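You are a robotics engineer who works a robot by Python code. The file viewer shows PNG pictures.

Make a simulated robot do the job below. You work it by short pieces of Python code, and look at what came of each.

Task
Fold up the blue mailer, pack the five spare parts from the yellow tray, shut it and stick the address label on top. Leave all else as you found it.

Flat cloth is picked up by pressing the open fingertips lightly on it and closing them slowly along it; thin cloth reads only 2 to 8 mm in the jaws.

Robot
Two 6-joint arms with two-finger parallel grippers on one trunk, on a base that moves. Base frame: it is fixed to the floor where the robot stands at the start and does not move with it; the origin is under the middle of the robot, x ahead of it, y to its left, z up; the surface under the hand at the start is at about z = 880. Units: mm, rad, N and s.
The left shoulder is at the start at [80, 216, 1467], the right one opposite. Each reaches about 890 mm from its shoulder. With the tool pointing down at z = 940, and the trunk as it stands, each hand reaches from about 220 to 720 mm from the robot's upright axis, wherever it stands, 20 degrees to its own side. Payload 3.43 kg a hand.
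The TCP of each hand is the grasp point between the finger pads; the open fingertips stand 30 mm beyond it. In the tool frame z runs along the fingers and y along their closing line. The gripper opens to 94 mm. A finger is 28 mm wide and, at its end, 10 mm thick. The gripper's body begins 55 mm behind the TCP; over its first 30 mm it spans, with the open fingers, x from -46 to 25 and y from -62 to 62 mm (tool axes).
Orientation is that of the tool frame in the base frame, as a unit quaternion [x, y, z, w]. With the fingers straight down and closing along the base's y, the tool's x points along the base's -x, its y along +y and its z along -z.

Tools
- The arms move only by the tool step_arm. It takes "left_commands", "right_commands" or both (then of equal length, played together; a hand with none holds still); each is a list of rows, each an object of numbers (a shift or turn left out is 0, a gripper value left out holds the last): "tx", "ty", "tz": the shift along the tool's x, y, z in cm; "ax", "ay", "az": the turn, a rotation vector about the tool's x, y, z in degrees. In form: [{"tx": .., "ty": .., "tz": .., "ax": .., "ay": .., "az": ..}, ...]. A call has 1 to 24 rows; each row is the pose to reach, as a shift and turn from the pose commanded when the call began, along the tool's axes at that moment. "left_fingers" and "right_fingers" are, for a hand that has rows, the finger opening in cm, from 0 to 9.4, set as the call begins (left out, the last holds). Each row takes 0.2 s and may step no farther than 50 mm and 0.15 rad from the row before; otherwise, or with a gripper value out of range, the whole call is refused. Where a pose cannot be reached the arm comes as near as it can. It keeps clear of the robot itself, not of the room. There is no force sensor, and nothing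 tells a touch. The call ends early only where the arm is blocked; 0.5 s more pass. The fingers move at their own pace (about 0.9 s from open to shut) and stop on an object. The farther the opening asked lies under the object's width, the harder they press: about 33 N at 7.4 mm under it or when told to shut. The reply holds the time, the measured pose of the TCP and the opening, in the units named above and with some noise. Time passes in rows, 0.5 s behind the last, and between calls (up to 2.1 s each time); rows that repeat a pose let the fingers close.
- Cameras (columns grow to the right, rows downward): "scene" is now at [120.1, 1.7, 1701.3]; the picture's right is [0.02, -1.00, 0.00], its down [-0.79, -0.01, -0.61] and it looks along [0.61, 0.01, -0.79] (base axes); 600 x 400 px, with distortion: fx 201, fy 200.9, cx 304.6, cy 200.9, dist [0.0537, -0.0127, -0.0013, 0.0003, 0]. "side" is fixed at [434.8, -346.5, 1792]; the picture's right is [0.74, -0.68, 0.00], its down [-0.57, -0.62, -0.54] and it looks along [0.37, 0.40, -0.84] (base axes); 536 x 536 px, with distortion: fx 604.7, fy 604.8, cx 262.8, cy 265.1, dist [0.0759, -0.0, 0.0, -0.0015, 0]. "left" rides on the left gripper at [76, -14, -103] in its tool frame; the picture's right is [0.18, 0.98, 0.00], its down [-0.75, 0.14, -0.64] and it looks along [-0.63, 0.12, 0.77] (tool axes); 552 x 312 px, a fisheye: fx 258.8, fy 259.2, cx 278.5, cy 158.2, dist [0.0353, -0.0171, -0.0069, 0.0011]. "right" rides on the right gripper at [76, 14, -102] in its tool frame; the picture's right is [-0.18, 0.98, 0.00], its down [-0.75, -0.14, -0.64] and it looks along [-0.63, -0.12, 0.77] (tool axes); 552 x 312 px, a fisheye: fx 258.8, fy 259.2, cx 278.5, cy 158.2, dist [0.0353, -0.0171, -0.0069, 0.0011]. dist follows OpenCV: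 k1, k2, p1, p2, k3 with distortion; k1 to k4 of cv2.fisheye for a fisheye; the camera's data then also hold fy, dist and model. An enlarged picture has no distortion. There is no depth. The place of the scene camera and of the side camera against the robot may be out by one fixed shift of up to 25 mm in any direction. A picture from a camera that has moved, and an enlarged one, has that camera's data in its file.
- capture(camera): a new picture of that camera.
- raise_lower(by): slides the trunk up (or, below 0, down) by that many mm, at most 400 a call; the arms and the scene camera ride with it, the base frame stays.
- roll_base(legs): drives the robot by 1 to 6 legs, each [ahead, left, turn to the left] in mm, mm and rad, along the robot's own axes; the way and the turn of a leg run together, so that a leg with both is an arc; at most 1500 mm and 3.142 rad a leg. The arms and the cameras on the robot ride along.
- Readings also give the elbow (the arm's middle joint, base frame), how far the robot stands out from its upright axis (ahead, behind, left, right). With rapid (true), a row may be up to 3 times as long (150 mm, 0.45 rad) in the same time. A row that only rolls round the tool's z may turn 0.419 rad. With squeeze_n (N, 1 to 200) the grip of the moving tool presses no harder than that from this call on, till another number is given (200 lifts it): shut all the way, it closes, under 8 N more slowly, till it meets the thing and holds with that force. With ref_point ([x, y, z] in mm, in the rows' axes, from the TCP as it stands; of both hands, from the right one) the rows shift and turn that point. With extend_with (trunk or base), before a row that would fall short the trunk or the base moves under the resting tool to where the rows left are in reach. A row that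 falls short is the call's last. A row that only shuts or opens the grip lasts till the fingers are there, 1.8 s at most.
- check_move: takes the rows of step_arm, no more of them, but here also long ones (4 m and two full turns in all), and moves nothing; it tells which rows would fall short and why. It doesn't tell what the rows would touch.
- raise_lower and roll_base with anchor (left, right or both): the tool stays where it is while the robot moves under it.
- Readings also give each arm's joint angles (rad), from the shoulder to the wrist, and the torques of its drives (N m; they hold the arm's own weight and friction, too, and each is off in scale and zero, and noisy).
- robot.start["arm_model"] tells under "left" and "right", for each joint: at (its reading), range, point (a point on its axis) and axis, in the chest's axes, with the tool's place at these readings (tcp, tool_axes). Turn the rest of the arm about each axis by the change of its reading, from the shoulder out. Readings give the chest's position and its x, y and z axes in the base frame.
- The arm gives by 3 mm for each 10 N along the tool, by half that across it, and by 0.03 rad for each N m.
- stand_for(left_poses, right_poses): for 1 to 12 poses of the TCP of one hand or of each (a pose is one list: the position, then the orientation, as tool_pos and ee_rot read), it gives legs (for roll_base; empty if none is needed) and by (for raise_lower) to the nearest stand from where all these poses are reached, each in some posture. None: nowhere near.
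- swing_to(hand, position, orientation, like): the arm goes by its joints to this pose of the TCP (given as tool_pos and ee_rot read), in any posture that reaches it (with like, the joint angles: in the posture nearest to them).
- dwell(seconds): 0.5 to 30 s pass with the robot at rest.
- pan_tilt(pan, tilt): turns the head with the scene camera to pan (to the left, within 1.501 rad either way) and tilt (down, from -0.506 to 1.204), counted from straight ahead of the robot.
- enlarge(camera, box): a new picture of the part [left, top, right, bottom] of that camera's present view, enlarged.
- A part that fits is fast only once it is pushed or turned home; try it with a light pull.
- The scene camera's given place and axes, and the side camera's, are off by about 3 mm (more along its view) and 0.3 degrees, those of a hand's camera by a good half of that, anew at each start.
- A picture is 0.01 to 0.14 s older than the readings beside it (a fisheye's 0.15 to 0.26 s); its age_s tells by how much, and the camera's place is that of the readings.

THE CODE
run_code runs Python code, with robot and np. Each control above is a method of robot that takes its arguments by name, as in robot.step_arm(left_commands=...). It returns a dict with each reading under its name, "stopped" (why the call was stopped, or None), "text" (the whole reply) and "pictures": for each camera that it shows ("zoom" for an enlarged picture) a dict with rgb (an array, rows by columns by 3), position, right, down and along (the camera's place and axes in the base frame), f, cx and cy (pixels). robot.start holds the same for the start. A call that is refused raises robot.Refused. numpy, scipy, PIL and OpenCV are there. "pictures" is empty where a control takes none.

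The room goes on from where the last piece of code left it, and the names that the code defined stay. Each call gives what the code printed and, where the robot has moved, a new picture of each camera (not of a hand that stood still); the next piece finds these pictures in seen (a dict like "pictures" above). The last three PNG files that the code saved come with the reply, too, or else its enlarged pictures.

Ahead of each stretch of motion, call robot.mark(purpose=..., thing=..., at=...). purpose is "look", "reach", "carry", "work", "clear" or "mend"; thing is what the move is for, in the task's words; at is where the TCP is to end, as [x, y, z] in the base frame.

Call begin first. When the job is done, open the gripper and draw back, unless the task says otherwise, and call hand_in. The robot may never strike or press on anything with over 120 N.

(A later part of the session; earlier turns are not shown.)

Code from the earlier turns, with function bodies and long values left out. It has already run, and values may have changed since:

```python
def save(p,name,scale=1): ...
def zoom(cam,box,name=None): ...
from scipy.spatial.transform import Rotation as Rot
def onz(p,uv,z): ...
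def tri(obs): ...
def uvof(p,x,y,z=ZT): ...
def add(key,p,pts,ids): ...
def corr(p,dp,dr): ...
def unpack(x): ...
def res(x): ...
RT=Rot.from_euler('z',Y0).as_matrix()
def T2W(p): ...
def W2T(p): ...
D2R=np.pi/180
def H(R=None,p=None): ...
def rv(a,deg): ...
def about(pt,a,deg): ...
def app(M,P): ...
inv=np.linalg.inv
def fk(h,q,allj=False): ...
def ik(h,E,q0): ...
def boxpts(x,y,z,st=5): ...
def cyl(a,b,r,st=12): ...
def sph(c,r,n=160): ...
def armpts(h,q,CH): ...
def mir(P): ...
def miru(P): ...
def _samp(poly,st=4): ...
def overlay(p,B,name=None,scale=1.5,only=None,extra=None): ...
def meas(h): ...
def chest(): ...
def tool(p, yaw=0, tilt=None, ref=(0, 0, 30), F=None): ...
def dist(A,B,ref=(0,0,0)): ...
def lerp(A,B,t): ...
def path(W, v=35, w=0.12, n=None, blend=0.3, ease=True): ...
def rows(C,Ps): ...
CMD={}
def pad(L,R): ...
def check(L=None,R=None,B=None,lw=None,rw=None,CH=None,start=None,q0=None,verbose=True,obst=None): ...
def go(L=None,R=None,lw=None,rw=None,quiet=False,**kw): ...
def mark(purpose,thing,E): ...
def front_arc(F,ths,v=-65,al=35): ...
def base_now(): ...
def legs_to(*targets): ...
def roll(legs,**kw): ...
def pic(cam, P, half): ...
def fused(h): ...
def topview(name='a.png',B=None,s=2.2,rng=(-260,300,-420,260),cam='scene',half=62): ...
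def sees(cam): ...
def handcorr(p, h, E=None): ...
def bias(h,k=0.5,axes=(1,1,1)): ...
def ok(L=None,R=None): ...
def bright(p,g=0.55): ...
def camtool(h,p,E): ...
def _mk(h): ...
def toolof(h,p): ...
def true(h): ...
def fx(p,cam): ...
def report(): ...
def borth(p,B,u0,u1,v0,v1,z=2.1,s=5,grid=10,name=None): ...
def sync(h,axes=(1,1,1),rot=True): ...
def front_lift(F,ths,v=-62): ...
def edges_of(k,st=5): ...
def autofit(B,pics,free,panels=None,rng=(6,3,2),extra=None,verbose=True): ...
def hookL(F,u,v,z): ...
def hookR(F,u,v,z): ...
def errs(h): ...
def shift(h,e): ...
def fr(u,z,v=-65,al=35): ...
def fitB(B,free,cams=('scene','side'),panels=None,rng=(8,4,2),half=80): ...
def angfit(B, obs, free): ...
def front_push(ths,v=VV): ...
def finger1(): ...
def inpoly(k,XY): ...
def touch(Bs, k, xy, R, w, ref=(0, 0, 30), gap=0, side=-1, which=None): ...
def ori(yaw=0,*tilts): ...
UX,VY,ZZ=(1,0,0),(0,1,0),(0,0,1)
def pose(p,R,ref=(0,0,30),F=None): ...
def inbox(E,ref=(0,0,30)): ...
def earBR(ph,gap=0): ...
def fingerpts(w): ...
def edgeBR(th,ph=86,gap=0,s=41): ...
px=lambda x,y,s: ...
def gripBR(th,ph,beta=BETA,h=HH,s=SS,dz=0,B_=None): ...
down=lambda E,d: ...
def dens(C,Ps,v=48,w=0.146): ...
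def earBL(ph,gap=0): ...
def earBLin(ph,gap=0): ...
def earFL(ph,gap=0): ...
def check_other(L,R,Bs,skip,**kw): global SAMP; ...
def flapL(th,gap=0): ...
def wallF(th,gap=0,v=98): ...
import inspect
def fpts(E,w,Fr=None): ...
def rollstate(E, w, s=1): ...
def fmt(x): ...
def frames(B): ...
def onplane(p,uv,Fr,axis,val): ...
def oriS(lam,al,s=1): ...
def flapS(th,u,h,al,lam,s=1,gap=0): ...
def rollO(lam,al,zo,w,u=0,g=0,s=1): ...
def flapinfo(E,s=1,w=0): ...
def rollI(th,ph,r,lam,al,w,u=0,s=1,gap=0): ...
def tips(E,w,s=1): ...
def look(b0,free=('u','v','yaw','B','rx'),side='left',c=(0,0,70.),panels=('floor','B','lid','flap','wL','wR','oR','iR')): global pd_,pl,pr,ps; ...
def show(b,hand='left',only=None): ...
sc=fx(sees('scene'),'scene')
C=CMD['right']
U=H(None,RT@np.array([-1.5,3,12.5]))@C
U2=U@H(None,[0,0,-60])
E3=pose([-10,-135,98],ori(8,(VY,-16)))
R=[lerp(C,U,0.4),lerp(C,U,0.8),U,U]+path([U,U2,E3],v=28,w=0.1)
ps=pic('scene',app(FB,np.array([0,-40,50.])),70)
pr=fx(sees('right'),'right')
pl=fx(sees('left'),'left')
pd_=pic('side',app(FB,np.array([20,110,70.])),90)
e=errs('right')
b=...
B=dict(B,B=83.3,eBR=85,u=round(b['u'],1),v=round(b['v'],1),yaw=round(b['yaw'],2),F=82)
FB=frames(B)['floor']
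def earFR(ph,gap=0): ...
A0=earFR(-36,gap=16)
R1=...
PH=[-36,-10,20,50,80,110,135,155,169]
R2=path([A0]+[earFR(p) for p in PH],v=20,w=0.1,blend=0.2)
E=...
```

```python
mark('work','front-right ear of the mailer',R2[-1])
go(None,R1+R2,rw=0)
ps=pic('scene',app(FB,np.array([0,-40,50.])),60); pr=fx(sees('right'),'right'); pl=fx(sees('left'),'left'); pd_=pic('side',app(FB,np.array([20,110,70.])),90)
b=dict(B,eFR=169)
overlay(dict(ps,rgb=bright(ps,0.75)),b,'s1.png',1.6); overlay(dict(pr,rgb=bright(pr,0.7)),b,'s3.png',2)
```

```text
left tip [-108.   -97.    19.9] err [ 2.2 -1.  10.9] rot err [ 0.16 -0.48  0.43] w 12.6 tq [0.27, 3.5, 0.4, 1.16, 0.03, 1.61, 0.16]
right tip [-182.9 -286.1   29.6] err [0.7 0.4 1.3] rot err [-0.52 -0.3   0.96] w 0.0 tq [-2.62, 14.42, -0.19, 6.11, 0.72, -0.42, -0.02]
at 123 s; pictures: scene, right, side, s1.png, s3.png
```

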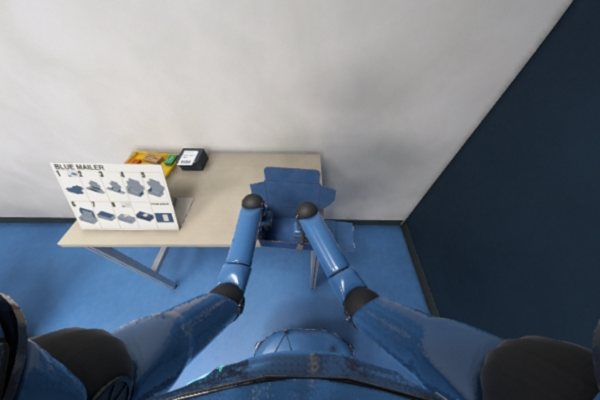

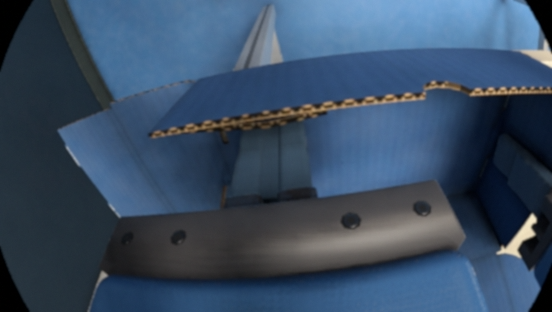

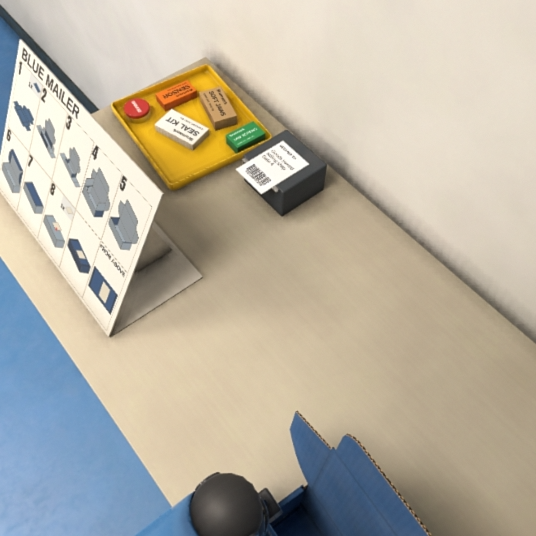

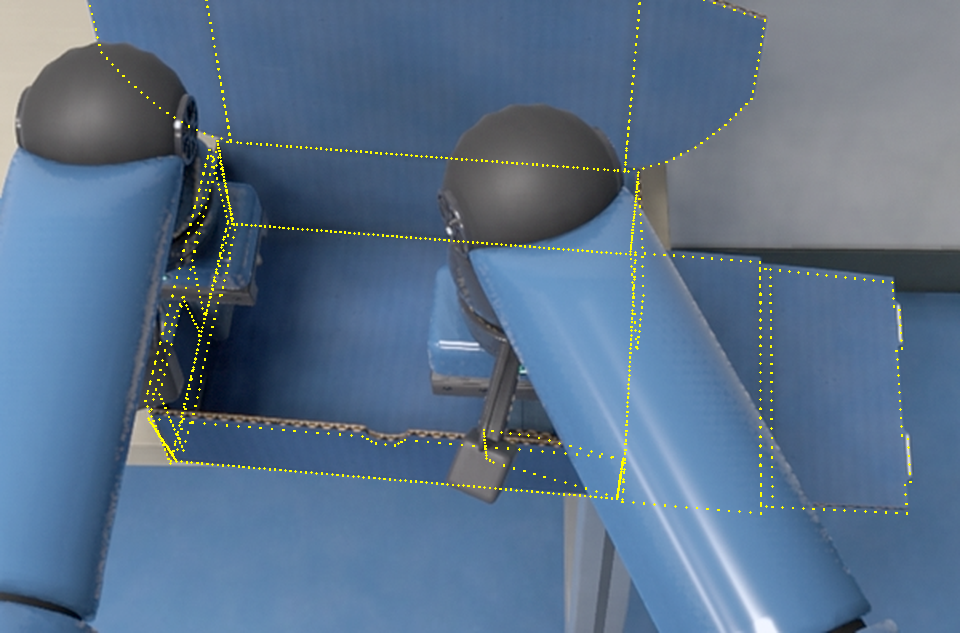

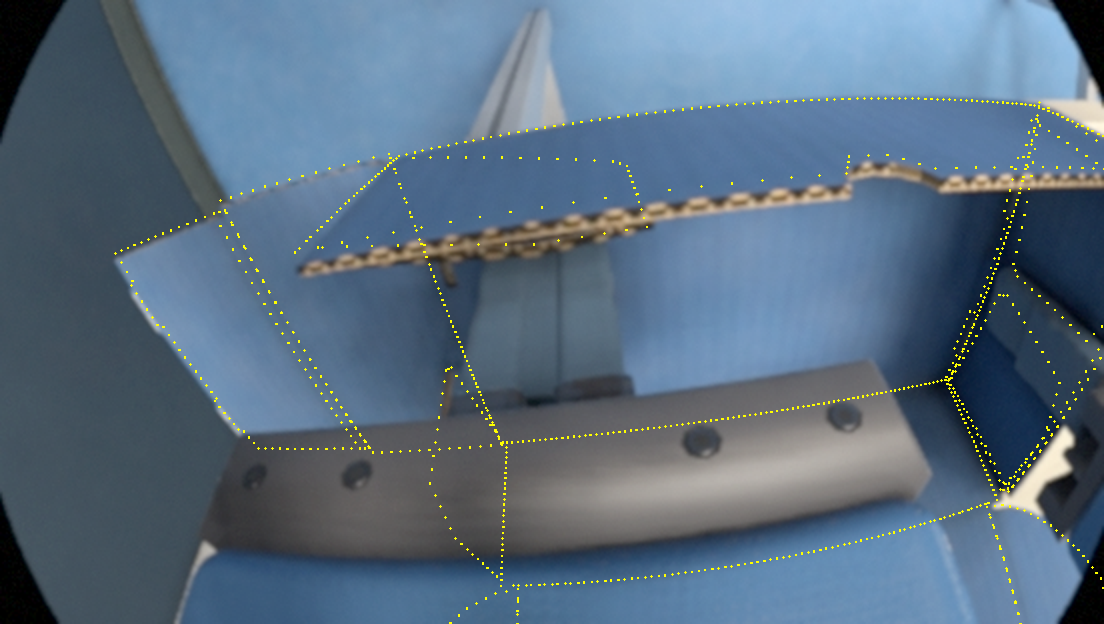

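```python
B=dict(B,F=84,eFR=86)
w=54
Ra=path([CMD['right']]+[earFR(p) for p in (150,125,100)]+[earFR(85,gap=5),pose([-26,-185,42],oriS(12,6,-1))],v=24,w=0.1,blend=0.25)
for E in Ra: print(inbox(E))
print(ok(None,Ra)); check_other(None,Ra,B,['eFR'],rw=0)
S0=rollI(0,0,45,70,8,w,u=0,s=-1,gap=8)
print(inbox(S0),tips(S0,w,-1))
p0=inbox(S0)
Wb=[Ra[-1],pose([-20,-255,52],oriS(34,8,-1)),pose([-8,-322,22],oriS(58,8,-1)),pose([0,-322,p0[2]+2],oriS(70,8,-1)),S0]
Rb=path(Wb,v=36,w=0.13,blend=0.25)
for E in Rb: print(inbox(E),tips(E,w,-1))
print(ok(None,Ra+Rb)); check_other(None,Ra+Rb,B,['eFR'],rw=54)
TB=[(0,0,45,70,8),(15,1,46,70,9),(30,2,47,69,10),(48,4,49,65,12),(62,5,51,60,14)]
Wc=[rollI(t,p,r,l,a,w,u=0,s=-1) for t,p,r,l,a in TB]
Rc=path([S0]+Wc,v=24,w=0.1,blend=0.25)
for E in Rc: print(inbox(E),tips(E,w,-1))
print(ok(None,Ra+Rb+Rc)); check_other(None,Ra+Rb+Rc,B,['eFR','oR','iR','tR'],rw=54)
```

```text
[-47.1 -80.7  28.9]
[-32.3 -98.4  30.1]
[ -25.8 -120.5   30.8]
[ -27.9 -143.4   31.2]
[ -28.4 -163.2   35.1]
[ -26.7 -178.9   40. ]
[ -26. -185.   42.]
True
n=7 arm-arm 78.66@0; left -dq -0.03@0; left body-box 12.76@6 tL; left body-z 89.69@0; left fing-box 0.13@6 eFL; left jointmargin 0.48@0 j5; left tip-z 7.05@0; right -dq -0.1@5; right body-box 41.24@0 F; right body-z 110.9@6; right fing-box 20.08@2 eBR; right jointmargin 0.29@0 j5; right tip-z 28.91@0
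[   4.2 -264.9  -62.8] ((-0.0, -254.0, -33.0), (7.9, -274.7, -89.4))
[ -24.9 -197.4   43.5] ((-25.9, -166.6, 52.2), (-24.0, -224.9, 35.7))
[ -22.9 -220.    46.3] ((-24.4, -190.5, 58.7), (-21.5, -246.3, 35.1))
[ -20.6 -242.2   47.5] ((-22.8, -214.6, 63.5), (-18.7, -266.9, 33.2))
[ -17.9 -263.6   44.8] ((-20.6, -238.1, 64.0), (-15.5, -286.3, 27.6))
[ -14.6 -284.1   38.3] ((-17.8, -261.3, 60.6), (-11.9, -304.5, 18.4))
[ -11.  -303.1   27.2] ((-14.5, -283.2, 52.1), (-7.9, -320.8, 5.0))
[  -7.1 -317.5    6.7] ((-10.9, -301.0, 33.8), (-3.7, -332.2, -17.6))
[  -3.5 -321.9  -24.2] ((-7.6, -308.2, 4.4), (0.1, -334.1, -49.8))
[   0.1 -311.6  -54.5] ((-4.0, -300.1, -24.9), (3.8, -321.8, -80.9))
[   3.2 -278.8  -62.3] ((-1.0, -267.8, -32.5), (6.9, -288.6, -88.9))
[   4.2 -264.9  -62.8] ((-0.0, -254.0, -33.0), (7.9, -274.7, -89.4))
right hand would fall short: row 15, 16, 17, 18 (row 15: the arm is stretched; short by 20.0 mm and 0.052 rad; the last pose is in reach with the trunk moved by -200.0 mm; with extend_with the robot looks for a place from which the rows are in reach)
False
n=18 arm-arm 78.66@0; left -dq -0.03@0; left body-box 12.76@17 tL; left body-z 89.69@0; left fing-box 0.13@17 eFL; left jointmargin 0.48@0 j5; left tip-z 7.05@0; right -dq -0.6@14; right IKFAIL -62.48@16; right body-box 41.24@0 F; right body-z -95.15@17; right fing-box 8.06@17 iR; right jointmargin 0.08@14 j3; right tip-z -98.74@17
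[   4.2 -265.1  -50.5] ((-0.0, -254.1, -20.7), (8.0, -274.8, -77.1))
[   4.5 -265.5  -28.1] ((-0.0, -254.5, 1.7), (8.5, -275.3, -54.6))
[   4.8 -263.7   -5.8] ((-0.0, -252.6, 23.8), (9.0, -273.5, -32.3))
[   5.  -258.4   15.6] ((-0.0, -247.0, 45.1), (9.5, -268.5, -10.7))
[   5.3 -249.8   35.7] ((-0.0, -237.9, 64.9), (10.1, -260.5, 9.6))
[   5.7 -238.9   54.3] ((-0.0, -226.1, 83.0), (10.8, -250.3, 28.6))
[   6.1 -226.2   71.3] ((-0.0, -212.2, 99.5), (11.6, -238.6, 46.2))
[   6.5 -211.4   86.3] ((-0.0, -196.0, 113.5), (12.4, -225.2, 61.9))
[   6.7 -205.4   92. ] ((-0.0, -189.4, 118.9), (12.7, -219.7, 68.0))
right hand would fall short: row 13, 14, 15, 16, 17, 18, 19 (row 13: the arm is stretched; short by 18.0 mm and 0.07 rad; another posture of the arm reaches the last pose; with extend_with the robot looks for a place from which the rows are in reach)
False
n=27 arm-arm 78.66@0; left -dq -0.03@0; left body-box 12.76@26 tL; left body-z 89.69@0; left fing-box 0.13@26 eFL; left jointmargin 0.48@0 j5; left tip-z 7.05@0; right -dq -0.6@14; right IKFAIL -62.48@16; right body-box 41.24@0 F; right body-z -95.15@17; right fing-box 21.26@0 F; right jointmargin -0.91@26 j3; right tip-z -98.74@17
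at 123 s; pictures: scene, side
```

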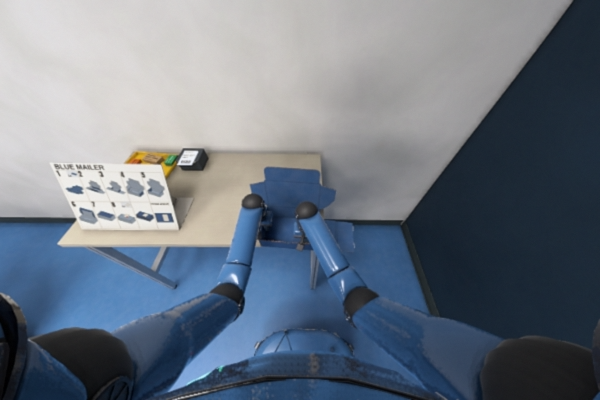

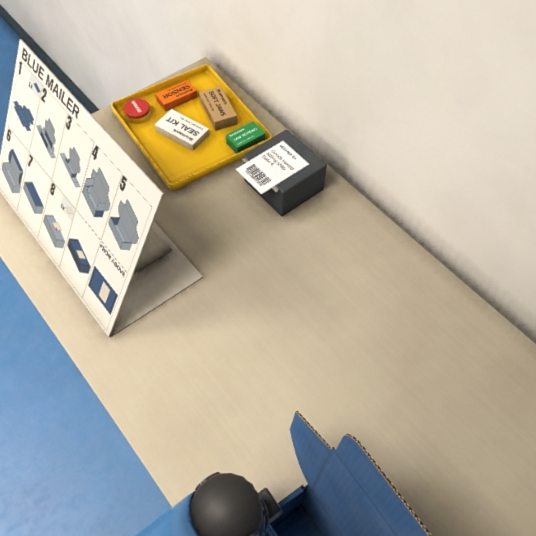

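```python
def oriS(lam,al,s=1,psi=0): return Rot.from_rotvec([0,0,s*psi*D2R]).as_matrix()@ori(0,(UX,-s*lam),(VY,-al))
def rollI(th,ph,r,lam,al,w,u=0,s=1,gap=0,psi=0):
    o,t,i=('oL','tL','iL') if s>0 else ('oR','tR','iR')
    Bs=dict(B,**{o:th,t:ph/2,i:ph/2}); M=frames(Bs)[i]; R=oriS(lam,al,s,psi)
    ref=np.array([0,-s*(w/2+5),30.]); E=H(FB[:3,:3]@R,[0,0,0]); E[:3,3]=app(M,np.array([u,s*(209+r),0.]))-E[:3,:3]@ref
    fp=np.array(fingerpts(w)); X=app(inv(M)@E,fp[s*fp[:,1]<0]); m=(s*X[:,1]>209)&(s*X[:,1]<282.5)&(np.abs(X[:,0])<75)
    E[:3,3]+=M[:3,2]*(-X[m,2].max()-gap); return E
def contact(E,w,th,ph,s=-1):
    o,t,i=('oL','tL','iL') if s>0 else ('oR','tR','iR')
    M=frames(dict(B,**{o:th,t:ph/2,i:ph/2}))[i]; fp=np.array(fingerpts(w)); fp=fp[s*fp[:,1]<0]; X=app(inv(M)@E,fp); m=(s*X[:,1]>209)&(s*X[:,1]<282.5)&(np.abs(X[:,0])<75)
    j=np.argmax(np.where(m,X[:,2],-1e9)); return fmt([X[j,0],s*X[j,1]-209,X[j,2]]),fmt(fp[j])
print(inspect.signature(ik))
for lam,al,psi,u in [(70,0,40,-15),(65,0,35,-15),(60,0,35,-10),(70,0,30,-20),(65,0,45,-5)]:
    S0=rollI(0,0,47,lam,al,w,u=u,s=-1,gap=6,psi=psi)
    print(lam,al,psi,inbox(S0),tips(S0,w,-1),contact(S0,w,0,0))
    Rt=dens(Ra[-1],[S0],v=30,w=0.1)
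    check_other(None,Ra+Rt,B,['eFR','oR','iR','tR'],rw=54)
```

```text
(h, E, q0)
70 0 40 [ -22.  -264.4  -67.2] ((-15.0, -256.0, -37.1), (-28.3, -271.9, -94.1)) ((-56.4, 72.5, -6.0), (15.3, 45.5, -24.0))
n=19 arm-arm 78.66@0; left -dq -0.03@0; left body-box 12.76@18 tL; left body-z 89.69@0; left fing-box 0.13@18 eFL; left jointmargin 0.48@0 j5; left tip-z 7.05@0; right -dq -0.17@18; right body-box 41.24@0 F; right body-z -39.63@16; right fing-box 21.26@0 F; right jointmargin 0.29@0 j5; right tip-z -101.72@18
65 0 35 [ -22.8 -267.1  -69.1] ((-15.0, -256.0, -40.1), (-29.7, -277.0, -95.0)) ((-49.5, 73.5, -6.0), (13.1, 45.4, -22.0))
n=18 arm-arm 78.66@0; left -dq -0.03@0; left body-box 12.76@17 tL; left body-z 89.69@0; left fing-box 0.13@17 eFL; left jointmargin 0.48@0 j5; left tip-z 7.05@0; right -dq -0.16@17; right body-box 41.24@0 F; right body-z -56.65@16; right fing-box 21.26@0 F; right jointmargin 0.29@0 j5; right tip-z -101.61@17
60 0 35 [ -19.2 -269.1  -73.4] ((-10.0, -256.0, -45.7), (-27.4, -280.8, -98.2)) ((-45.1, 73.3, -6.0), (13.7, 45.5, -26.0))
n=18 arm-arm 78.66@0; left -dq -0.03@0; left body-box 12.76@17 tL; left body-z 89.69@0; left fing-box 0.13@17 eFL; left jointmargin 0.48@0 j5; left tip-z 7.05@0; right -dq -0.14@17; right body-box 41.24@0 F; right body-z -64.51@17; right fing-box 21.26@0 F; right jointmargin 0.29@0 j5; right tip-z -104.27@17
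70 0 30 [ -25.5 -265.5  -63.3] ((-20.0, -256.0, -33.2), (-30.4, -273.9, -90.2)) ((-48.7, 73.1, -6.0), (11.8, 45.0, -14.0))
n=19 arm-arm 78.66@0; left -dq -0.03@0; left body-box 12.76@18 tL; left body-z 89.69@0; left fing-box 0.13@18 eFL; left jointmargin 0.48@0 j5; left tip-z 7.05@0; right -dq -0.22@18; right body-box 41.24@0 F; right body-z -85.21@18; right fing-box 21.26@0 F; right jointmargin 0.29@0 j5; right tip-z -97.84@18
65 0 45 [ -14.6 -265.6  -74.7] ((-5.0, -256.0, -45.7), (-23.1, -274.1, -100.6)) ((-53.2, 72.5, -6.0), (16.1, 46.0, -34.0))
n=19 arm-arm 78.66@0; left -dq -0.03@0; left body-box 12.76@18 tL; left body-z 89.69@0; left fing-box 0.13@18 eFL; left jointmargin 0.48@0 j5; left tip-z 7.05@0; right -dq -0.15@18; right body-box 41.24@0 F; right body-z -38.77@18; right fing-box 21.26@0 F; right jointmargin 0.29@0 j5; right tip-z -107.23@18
at 123 s; pictures: none, as the robot has not moved
```

```python
def thof(E,w,s=-1,k=0.08,t0=0):
    for th in np.arange(t0,91,0.5):
        try: c,_=contact(E,w,th,th*k,s)
        except Exception: return th
        if c[2]<=0.05: return th
    return 90
S0=rollI(0,0,55,70,0,w,u=8,s=-1,gap=7,psi=38)
p0=inbox(S0); print(p0,tips(S0,w,-1),contact(S0,w,0,0))
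Wb=[Ra[-1],pose([-24,-252,50],oriS(32,4,-1,14)),pose([-22,-312,24],oriS(56,2,-1,30)),pose([-20,-314,p0[2]+6],oriS(69,0,-1,38)),S0]
Rb=path(Wb,v=36,w=0.13,blend=0.25)
for E in Rb: print(inbox(E),tips(E,w,-1))
print(ok(None,Ra+Rb)); check_other(None,Ra+Rb,B,['eFR'],rw=54)
TB=[(0,0,55,70,0,38,8),(15,1,54,69,0,36,8),(30,2,53,67,1,32,7),(48,4,53,63,4,25,5),(62,5,53,58,7,18,3)]
Wc=[rollI(t,p,r,l,a,w,u=u,s=-1,psi=ps_) for t,p,r,l,a,ps_,u in TB]
Rc=path([S0]+Wc,v=24,w=0.1,blend=0.25)
BL=[]
for E in Rc:
    th=thof(E,w); BL.append(dict(B,oR=th,tR=th*.04,iR=th*.04)); print(inbox(E),th,contact(E,w,th,th*.08))
print(ok(None,Ra+Rb+Rc)); check_other(None,Ra+Rb+Rc,[B]*len(Ra+Rb)+BL,['eFR'],rw=54)
```

```text
[   1.3 -272.6  -62.8] ((8.0, -264.0, -32.7), (-4.8, -280.3, -89.7)) ((-22.5, 73.3, -7.0), (12.8, 44.8, -10.0))
[ -25.8 -195.8   43.1] ((-25.4, -164.9, 51.5), (-26.1, -223.4, 35.6))
[ -25.3 -215.4   45.2] ((-23.1, -185.6, 56.7), (-27.3, -242.0, 34.9))
[ -24.7 -234.4   46.3] ((-20.8, -206.2, 60.8), (-28.3, -259.6, 33.3))
[ -24.1 -252.1   45.1] ((-18.7, -225.8, 62.5), (-29.0, -275.6, 29.6))
[ -23.5 -268.4   41.4] ((-17.0, -244.3, 61.5), (-29.4, -289.8, 23.4))
[ -23.  -283.4   35.7] ((-15.6, -262.0, 58.2), (-29.6, -302.6, 15.5))
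[ -22.4 -296.9   26.4] ((-14.6, -278.3, 51.2), (-29.4, -313.6, 4.3))
[ -21.7 -307.5   10.6] ((-13.7, -291.8, 37.3), (-28.9, -321.5, -13.3))
[ -21.  -312.8  -15.9] ((-13.2, -300.1, 12.4), (-27.9, -324.0, -41.3))
[ -17.8 -308.9  -46.5] ((-10.6, -298.9, -17.0), (-24.3, -317.8, -72.9))
[  -4.8 -284.4  -61.1] ((2.0, -275.7, -31.1), (-10.9, -292.3, -87.9))
[   1.3 -272.6  -62.8] ((8.0, -264.0, -32.7), (-4.8, -280.3, -89.7))
True
n=19 arm-arm 78.66@0; left -dq -0.03@0; left body-box 12.76@18 tL; left body-z 89.69@0; left fing-box 0.13@18 eFL; left jointmargin 0.48@0 j5; left tip-z 7.05@0; right -dq -0.26@16; right body-box 23.88@18 iR; right body-z -91.98@18; right fing-box 5.07@18 iR; right jointmargin 0.29@0 j5; right tip-z -97.33@18
[   1.3 -272.6  -50.4] 2.0 ((-22.4, 73.4, -0.2), (12.8, 44.8, -10.0))
[   1.3 -272.6  -27.9] 9.5 ((-19.7, 72.5, 0.0), (12.8, 44.7, -6.0))
[   1.2 -270.3   -5.7] 17.5 ((-17.2, 72.1, -0.9), (12.7, 44.5, -2.0))
[   1.  -264.7   15.9] 25.5 ((-16.2, 72.8, -1.2), (12.7, 44.4, 0.0))
[   0.8 -255.8   36.2] 33.5 ((-11.6, 65.7, -0.4), (12.6, 44.0, 10.0))
[   0.7 -244.4   55.1] 42.0 ((-12.3, 67.5, -1.1), (12.6, 44.0, 10.0))
[   0.7 -231.1   72.5] 50.0 ((-7.5, 53.6, -0.4), (12.5, 37.8, 26.0))
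[   0.8 -215.5   87.4] 59.0 ((-8.5, 53.1, -0.9), (12.5, 36.8, 28.0))
[   0.9 -209.2   93. ] 62.0 ((-9.1, 54.4, 0.0), (12.5, 36.8, 28.0))
True
n=28 arm-arm 78.66@0; left -dq -0.03@0; left body-box 12.76@27 tL; left body-z 89.69@0; left fing-box 0.13@27 eFL; left jointmargin 0.48@0 j5; left tip-z 7.05@0; right -dq -0.26@16; right body-box 23.88@18 iR; right body-z -91.98@18; right fing-box 0.9@20 iR; right jointmargin 0.29@0 j5; right tip-z -97.33@18
at 123 s; pictures: scene, side
```

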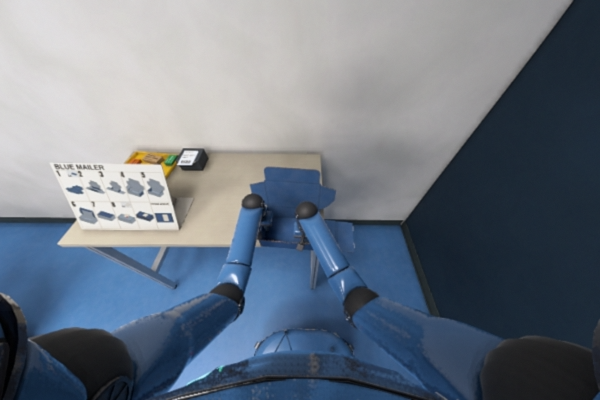

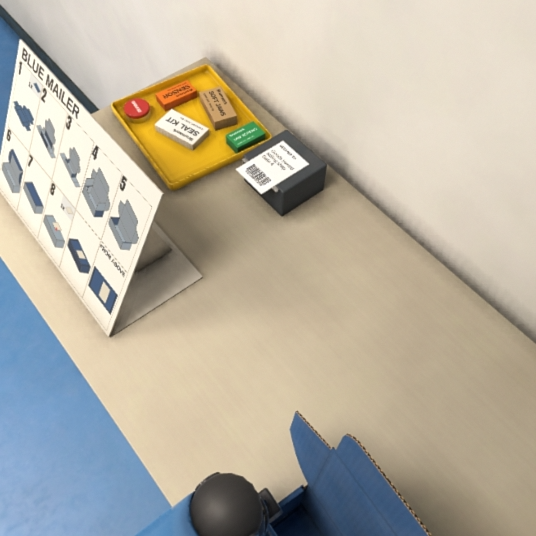

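```python
mark('clear','front-right ear of the mailer',Ra[-1])
go(None,Ra)
ps=pic('scene',app(FB,np.array([0,-40,50.])),60); pr=fx(sees('right'),'right')
b=autofit(B,[ps,pr],['u','v','yaw','B','F'],panels=['floor','B','F','lid','flap','wL','wR','oR','iR'],rng=(6,3,2))
overlay(dict(ps,rgb=bright(ps,0.75)),b,'s1.png',1.6); overlay(dict(pr,rgb=bright(pr,0.7)),b,'s3.png',2)
```

```text
left tip [-107.9  -97.    19.9] err [ 2.3 -1.  10.9] rot err [ 0.16 -0.54  0.5 ] w 12.6 tq [0.6, 2.84, 0.48, 0.86, -0.17, 1.2, 0.11]
right tip [-159.6 -400.3   43.4] err [ 1.  -0.1  1.4] rot err [-0.58 -0.02  0.97] w 0.0 tq [0.35, 12.79, 0.27, 5.68, 0.12, 0.04, -0.12]
{'u': (-118.77, 0.5), 'v': (-218.55, 0.3), 'yaw': (-4.18, 0.1), 'B': (84.05, 0.3), 'F': (82.12, 0.5)} n 112 med 0.57
at 124 s; pictures: scene, right, side, s1.png, s3.png
```

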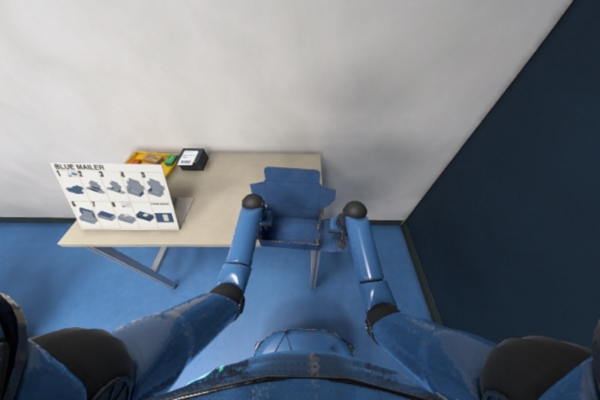

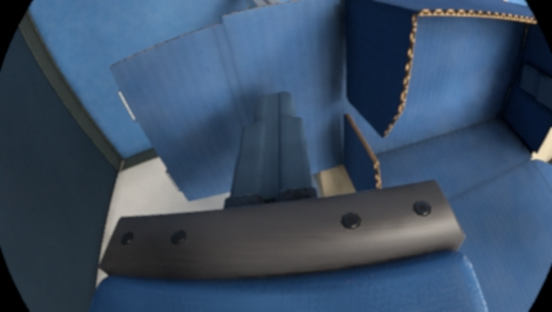

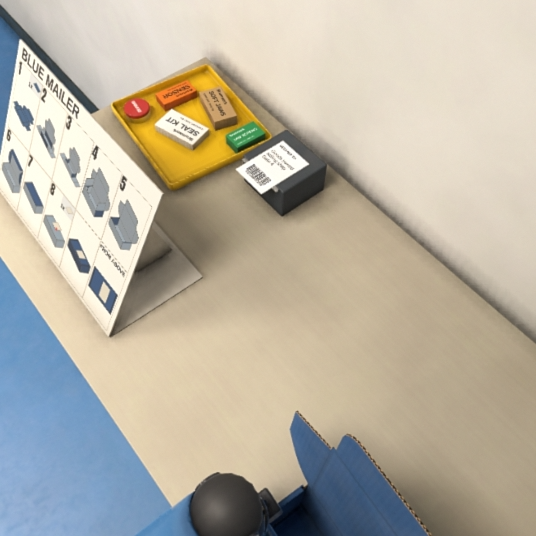

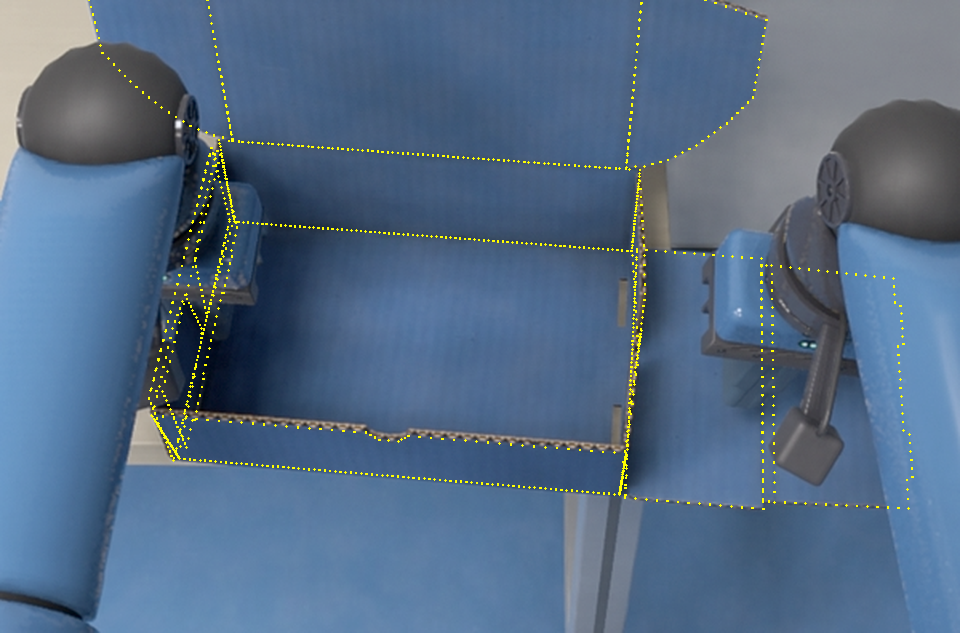

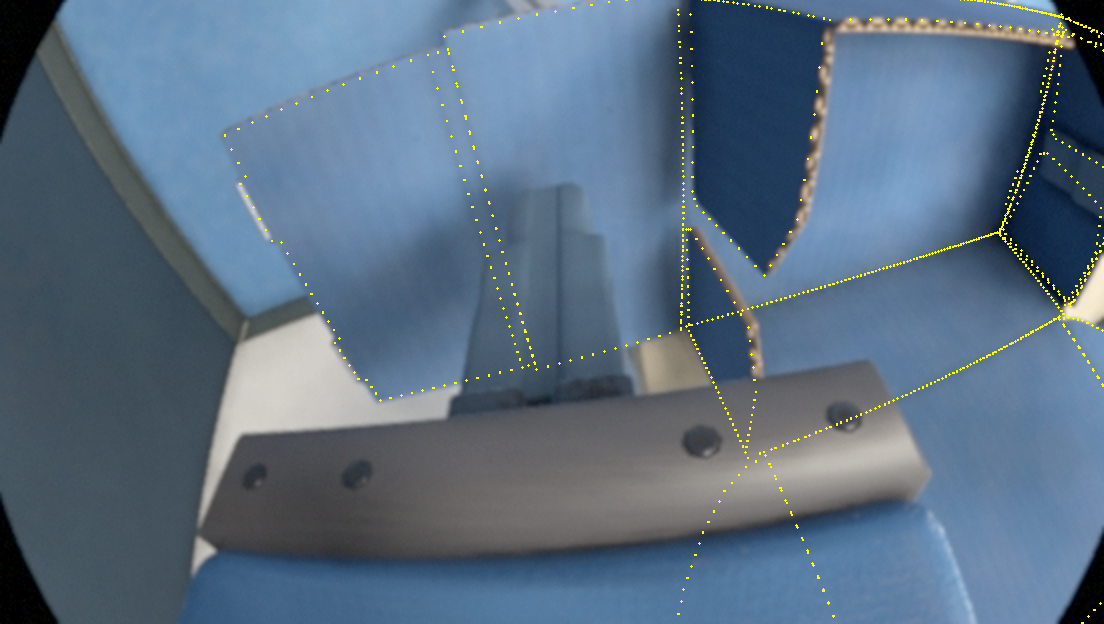

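```python
B=dict(B,u=-119.5,v=-218.2,yaw=-4.25,F=83.5,B=83.7); FB=frames(B)['floor']
S0=rollI(0,0,55,70,0,w,u=8,s=-1,gap=8,psi=38); p0=inbox(S0)
Wb=[CMD['right'],pose([-24,-254,50],oriS(32,4,-1,14)),pose([-22,-316,24],oriS(56,2,-1,30)),pose([-22,-319,p0[2]+4],oriS(69,0,-1,38)),S0]
Rb=path(Wb,v=38,w=0.13,blend=0.25)
Wc=[rollI(t,p,r,l,a,w,u=u,s=-1,psi=ps_) for t,p,r,l,a,ps_,u in TB]
Rc=path([S0]+Wc,v=24,w=0.1,blend=0.25)
print(ok(None,Rb+Rc),len(Rb+Rc)); check(None,Rb,B,rw=54)
mark('reach','right side wall of the mailer',Rb[-1])
go(None,Rb,rw=w,quiet=True)
mark('work','right side wall of the mailer',Rc[-1])
go(None,Rc)
ps=pic('scene',app(FB,np.array([0,-40,50.])),60); pr=fx(sees('right'),'right')
b=autofit(dict(B,oR=62,tR=2,iR=2),[ps],['u','v','yaw','B','F'],panels=['floor','B','F','lid','flap','wL','wR'],rng=(6,3,2))
overlay(dict(ps,rgb=bright(ps,0.75)),b,'s1.png',1.6); overlay(dict(pr,rgb=bright(pr,0.7)),b,'s3.png',2,only=['oR','tR','iR','F','floor'])
```

```text
True 21
n=12 left -dq -0.03@0; left body-box 12.7@11 tL; left body-z 89.69@0; left fing-box 0.31@0 oL; left jointmargin 0.48@0 j5; left tip-z 7.05@0; right -dq -0.28@9; right body-box 23.52@11 iR; right body-z -92.98@11; right fing-box 5.92@11 iR; right jointmargin 0.37@0 j5; right tip-z -98.33@11
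left tip [-106.6  -96.3   19.7] err [ 3.6 -0.3 10.7] rot err [-0.25 -0.64  0.52] w 12.6 tq [0.17, 2.78, 0.54, 1.03, 0.05, 1.26, 0.03]
right tip [-133.7 -426.6   94. ] err [0.4 0.3 1. ] rot err [-0.45 -0.08  0.89] w 54.3 tq [-1.54, 11.6, -0.2, 6.94, 1.15, 0.11, -0.01]
{'u': (-119.17, 0.9), 'v': (-217.62, 0.3), 'yaw': (-3.8, 0.2), 'B': (83.26, 0.4), 'F': (83.48, 0.8)} n 57 med 0.49
at 130 s; pictures: scene, right, side, s1.png, s3.png
```

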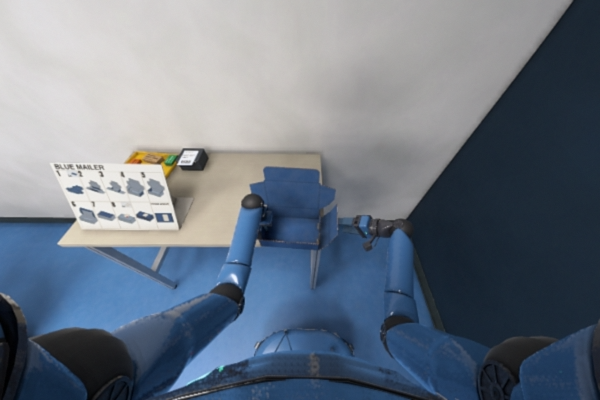

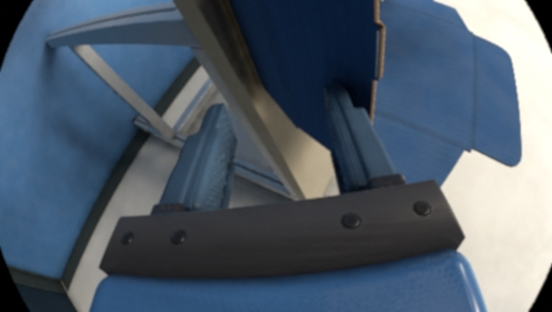

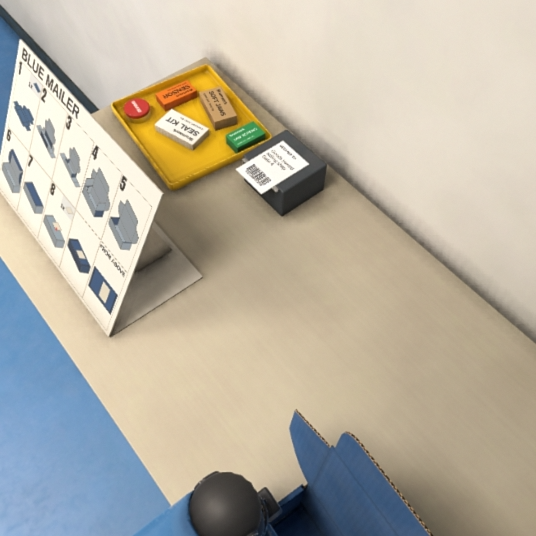

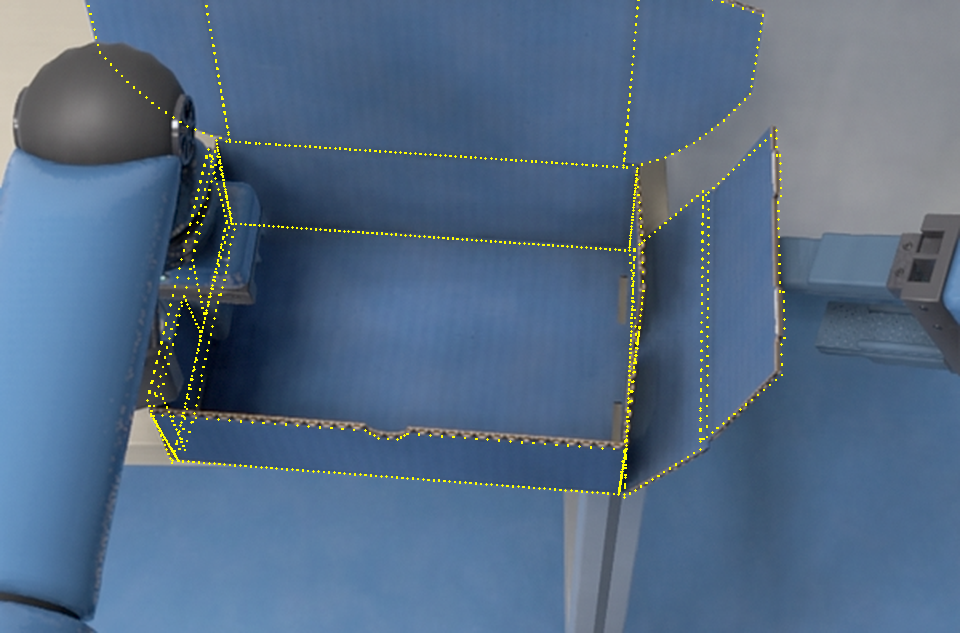

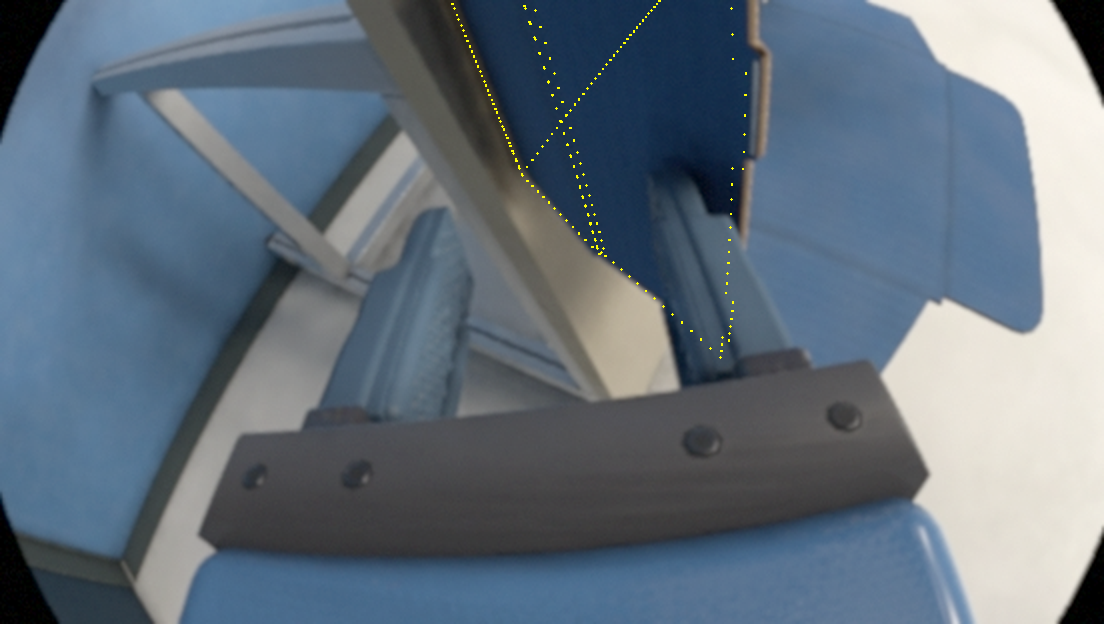

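```python
B=dict(B,u=-119.3,v=-217.9,yaw=-4.1,eFR=90,eBR=90); FB=frames(B)['floor']
TB=[(76,8,53,53,11,10,0),(87,13,53,49,14,4,-3),(89.5,28,53,47,16,0,-6),(89.5,44,50,45,16,0,-7)]
Wc=[rollI(t,p,r,l,a,w,u=u,s=-1,psi=ps_) for t,p,r,l,a,ps_,u in TB]
TAB=[(41,15,66,4,3.5),(32,14,59,4,2.5),(25,12,55,4,2.5),(18,11,49,3,2.5),(14,10,45,2,2.5)]
W2=[rollO(l,a,z,w,u=u,g=g,s=-1) for l,a,z,u,g in TAB]
Rd=path([CMD['right']]+Wc[:2],v=20,w=0.1,blend=0.25,ease=False)+path(Wc[1:]+W2,v=10,w=0.085,blend=0.25,ease=False)
for E in Rd: a,o=rollstate(E,w,-1); print(tips(E,w,-1),fmt(a),fmt(o))
print(len(Rd),ok(None,Rd)); check_other(None,Rd,dict(B,oR=90),['oR','tR','iR'],rw=w)
```

```text
((1.3, -175.8, 126.0), (0.3, -210.7, 76.5)) (0.0, 45.8, -11.2) (79.6, 74.3)
((0.1, -159.2, 131.3), (2.2, -196.3, 83.5)) (0.0, 50.6, -12.7) (69.6, 76.9)
((-1.4, -141.9, 134.4), (3.9, -180.8, 88.2)) (0.0, 53.2, -14.4) None
((-3.0, -124.5, 136.0), (5.3, -164.9, 91.6)) (6.0, 54.6, -16.2) None
((-4.4, -115.0, 133.9), (5.7, -155.9, 90.3)) (16.0, 50.5, -16.8) None
((-5.7, -105.7, 131.0), (5.9, -147.1, 88.4)) (26.0, 50.5, -18.1) None
((-6.6, -97.5, 125.4), (5.4, -139.8, 83.7)) (37.0, 47.8, -20.2) (15.9, 76.9)
((-6.8, -91.3, 116.9), (4.6, -135.0, 76.5)) (49.0, 41.3, -19.6) (7.3, 76.5)
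((-6.2, -86.5, 106.7), (4.2, -132.1, 68.3)) (63.5, 39.0, -19.2) (4.4, 71.9)
((-5.0, -82.1, 97.5), (4.0, -130.7, 62.5)) (77.0, 39.2, -18.1) (3.0, 66.0)
((-3.7, -79.0, 90.4), (4.0, -130.3, 59.1)) (86.5, 40.7, -16.9) (2.6, 62.5)
((-2.2, -76.5, 83.7), (4.0, -130.2, 56.4)) (94.5, 42.6, -15.5) (2.5, 59.5)
((-1.1, -74.5, 76.5), (3.7, -130.2, 53.2)) (102.5, 45.0, -14.6) (2.5, 56.1)
((-0.7, -72.8, 68.2), (3.0, -130.2, 49.3)) (111.0, 48.3, -14.2) (2.5, 52.0)
((-0.5, -71.4, 59.4), (2.0, -130.2, 45.0)) (118.5, 52.4, -14.2) (2.5, 63.7)
15 True
n=15 left -dq -0.03@0; left body-box 12.71@14 tL; left body-z 89.69@0; left fing-box 0.43@0 iL; left jointmargin 0.48@0 j5; left tip-z 7.05@0; right -dq -0.09@10; right body-box 50.6@14 wR; right body-z 93.77@0; right fing-box 6.72@14 eFR; right jointmargin 0.47@14 j5; right tip-z 41.54@14
at 130 s; pictures: scene, side
```

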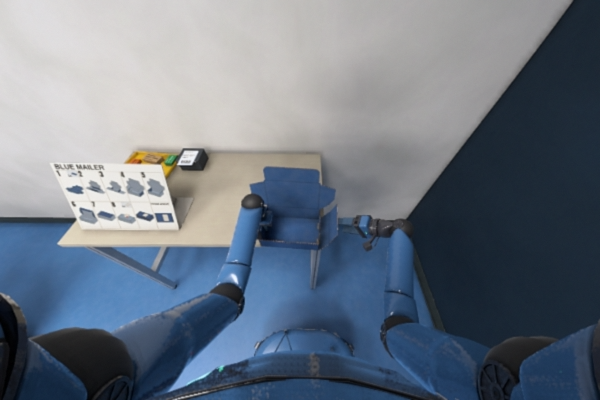

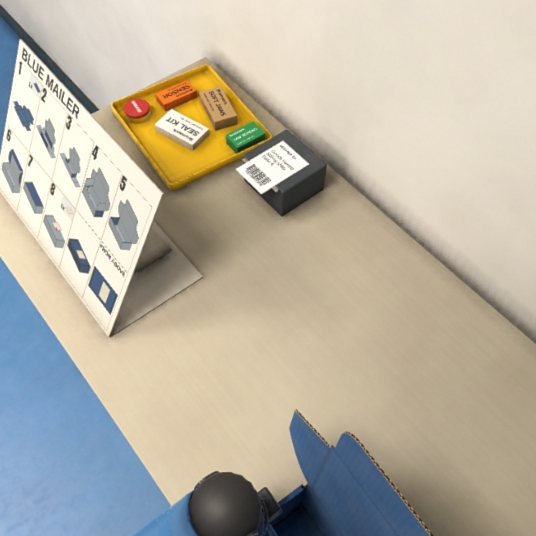

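```python
mark('work','right side wall of the mailer',Rd[-1])
go(None,Rd)
ps=pic('scene',app(FB,np.array([0,-40,50.])),60); pr=fx(sees('right'),'right'); pl=fx(sees('left'),'left')
b=autofit(dict(B,oR=90,tR=59,iR=59),[ps],['u','v','yaw','B','F'],panels=['floor','B','F','lid','flap','wL','wR'],rng=(6,3,2))
overlay(dict(ps,rgb=bright(ps,0.75)),b,'s1.png',1.6); overlay(dict(pr,rgb=bright(pr,0.7)),b,'s3.png',2,only=['oR','tR','iR','F','floor','B'])
```

```text
left tip [-107.2  -96.6   18.2] err [ 2.9 -0.6  9.2] rot err [ 0.07 -0.77  0.5 ] w 12.5 tq [-1.3, 3.78, 1.08, 0.37, 0.71, 0.58, -0.04]
right tip [-127.3 -319.8   53.7] err [-1.4  0.3  1.9] rot err [-0.45 -0.03  0.73] w 48.0 tq [-5.83, 16.3, -0.49, 6.99, 2.83, 0.92, -0.16]
{'u': (-119.9, 1.0), 'v': (-218.16, 0.2), 'yaw': (-3.99, 0.1), 'B': (83.62, 0.4), 'F': (84.01, 0.8)} n 60 med 0.26
at 135 s; pictures: scene, right, side, s1.png, s3.png
```

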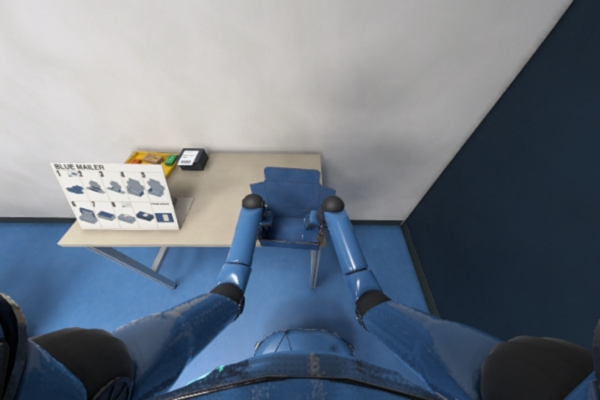

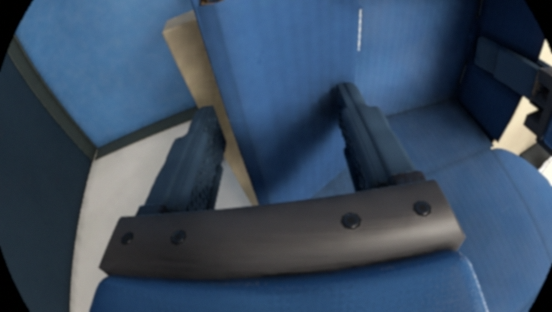

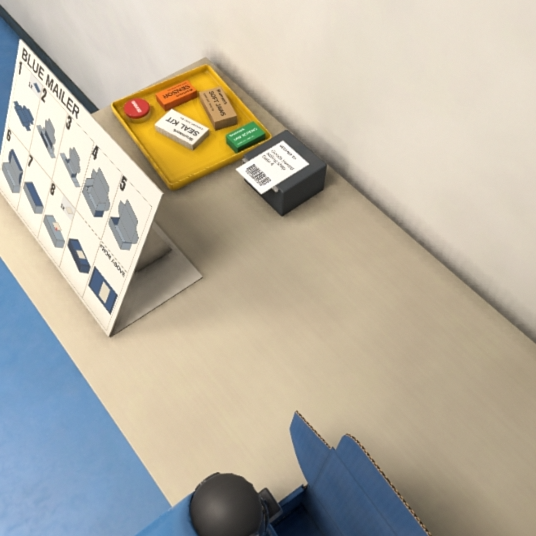

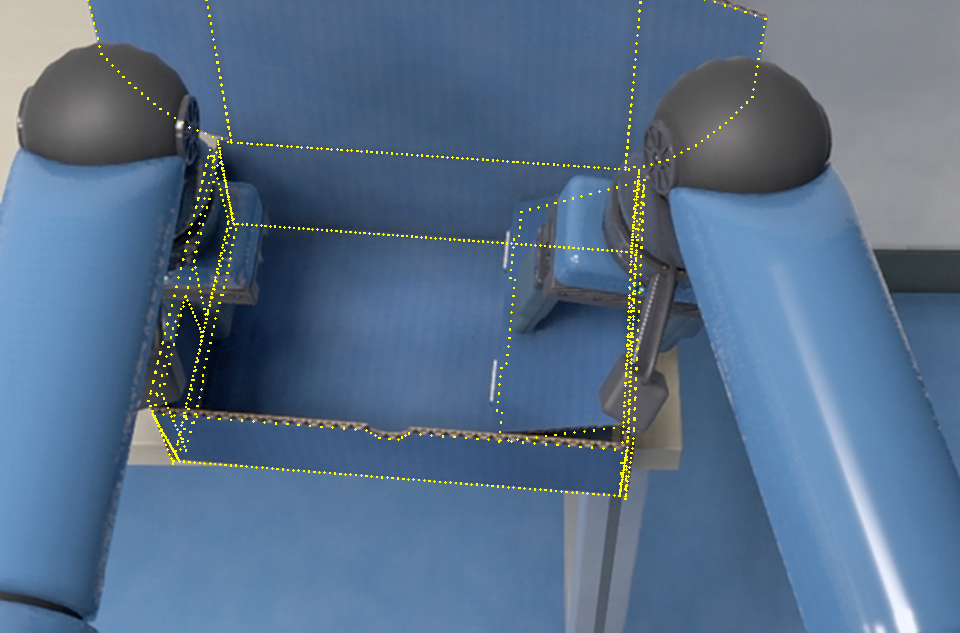

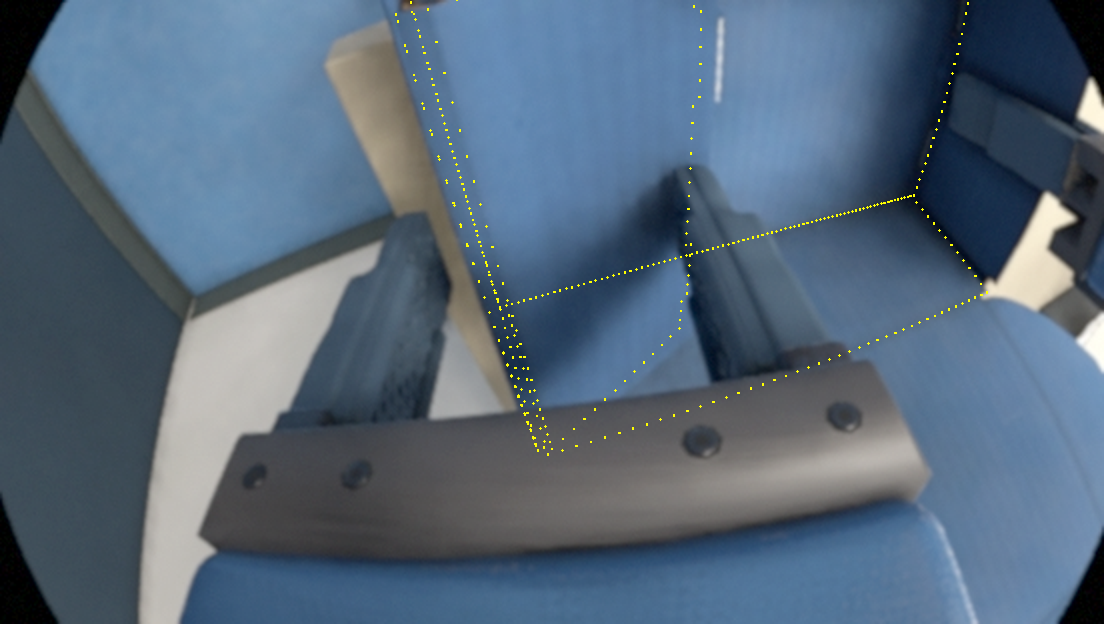

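```python
overlay(dict(pl,rgb=bright(pl,0.55)),b,'s1.png',2.2,only=['oR','tR','iR','eBR','eFR','floor'])
z=zoom('left',[0,20,130,200]); save(bright(z,0.5),'s2.png',1.6)
z=pic('scene',app(FB,np.array([-70,-100,60.])),16); save(bright(z,0.5),'s3.png',1.5)
```

```text
at 135 s; pictures: s1.png, s2.png, s3.png
```

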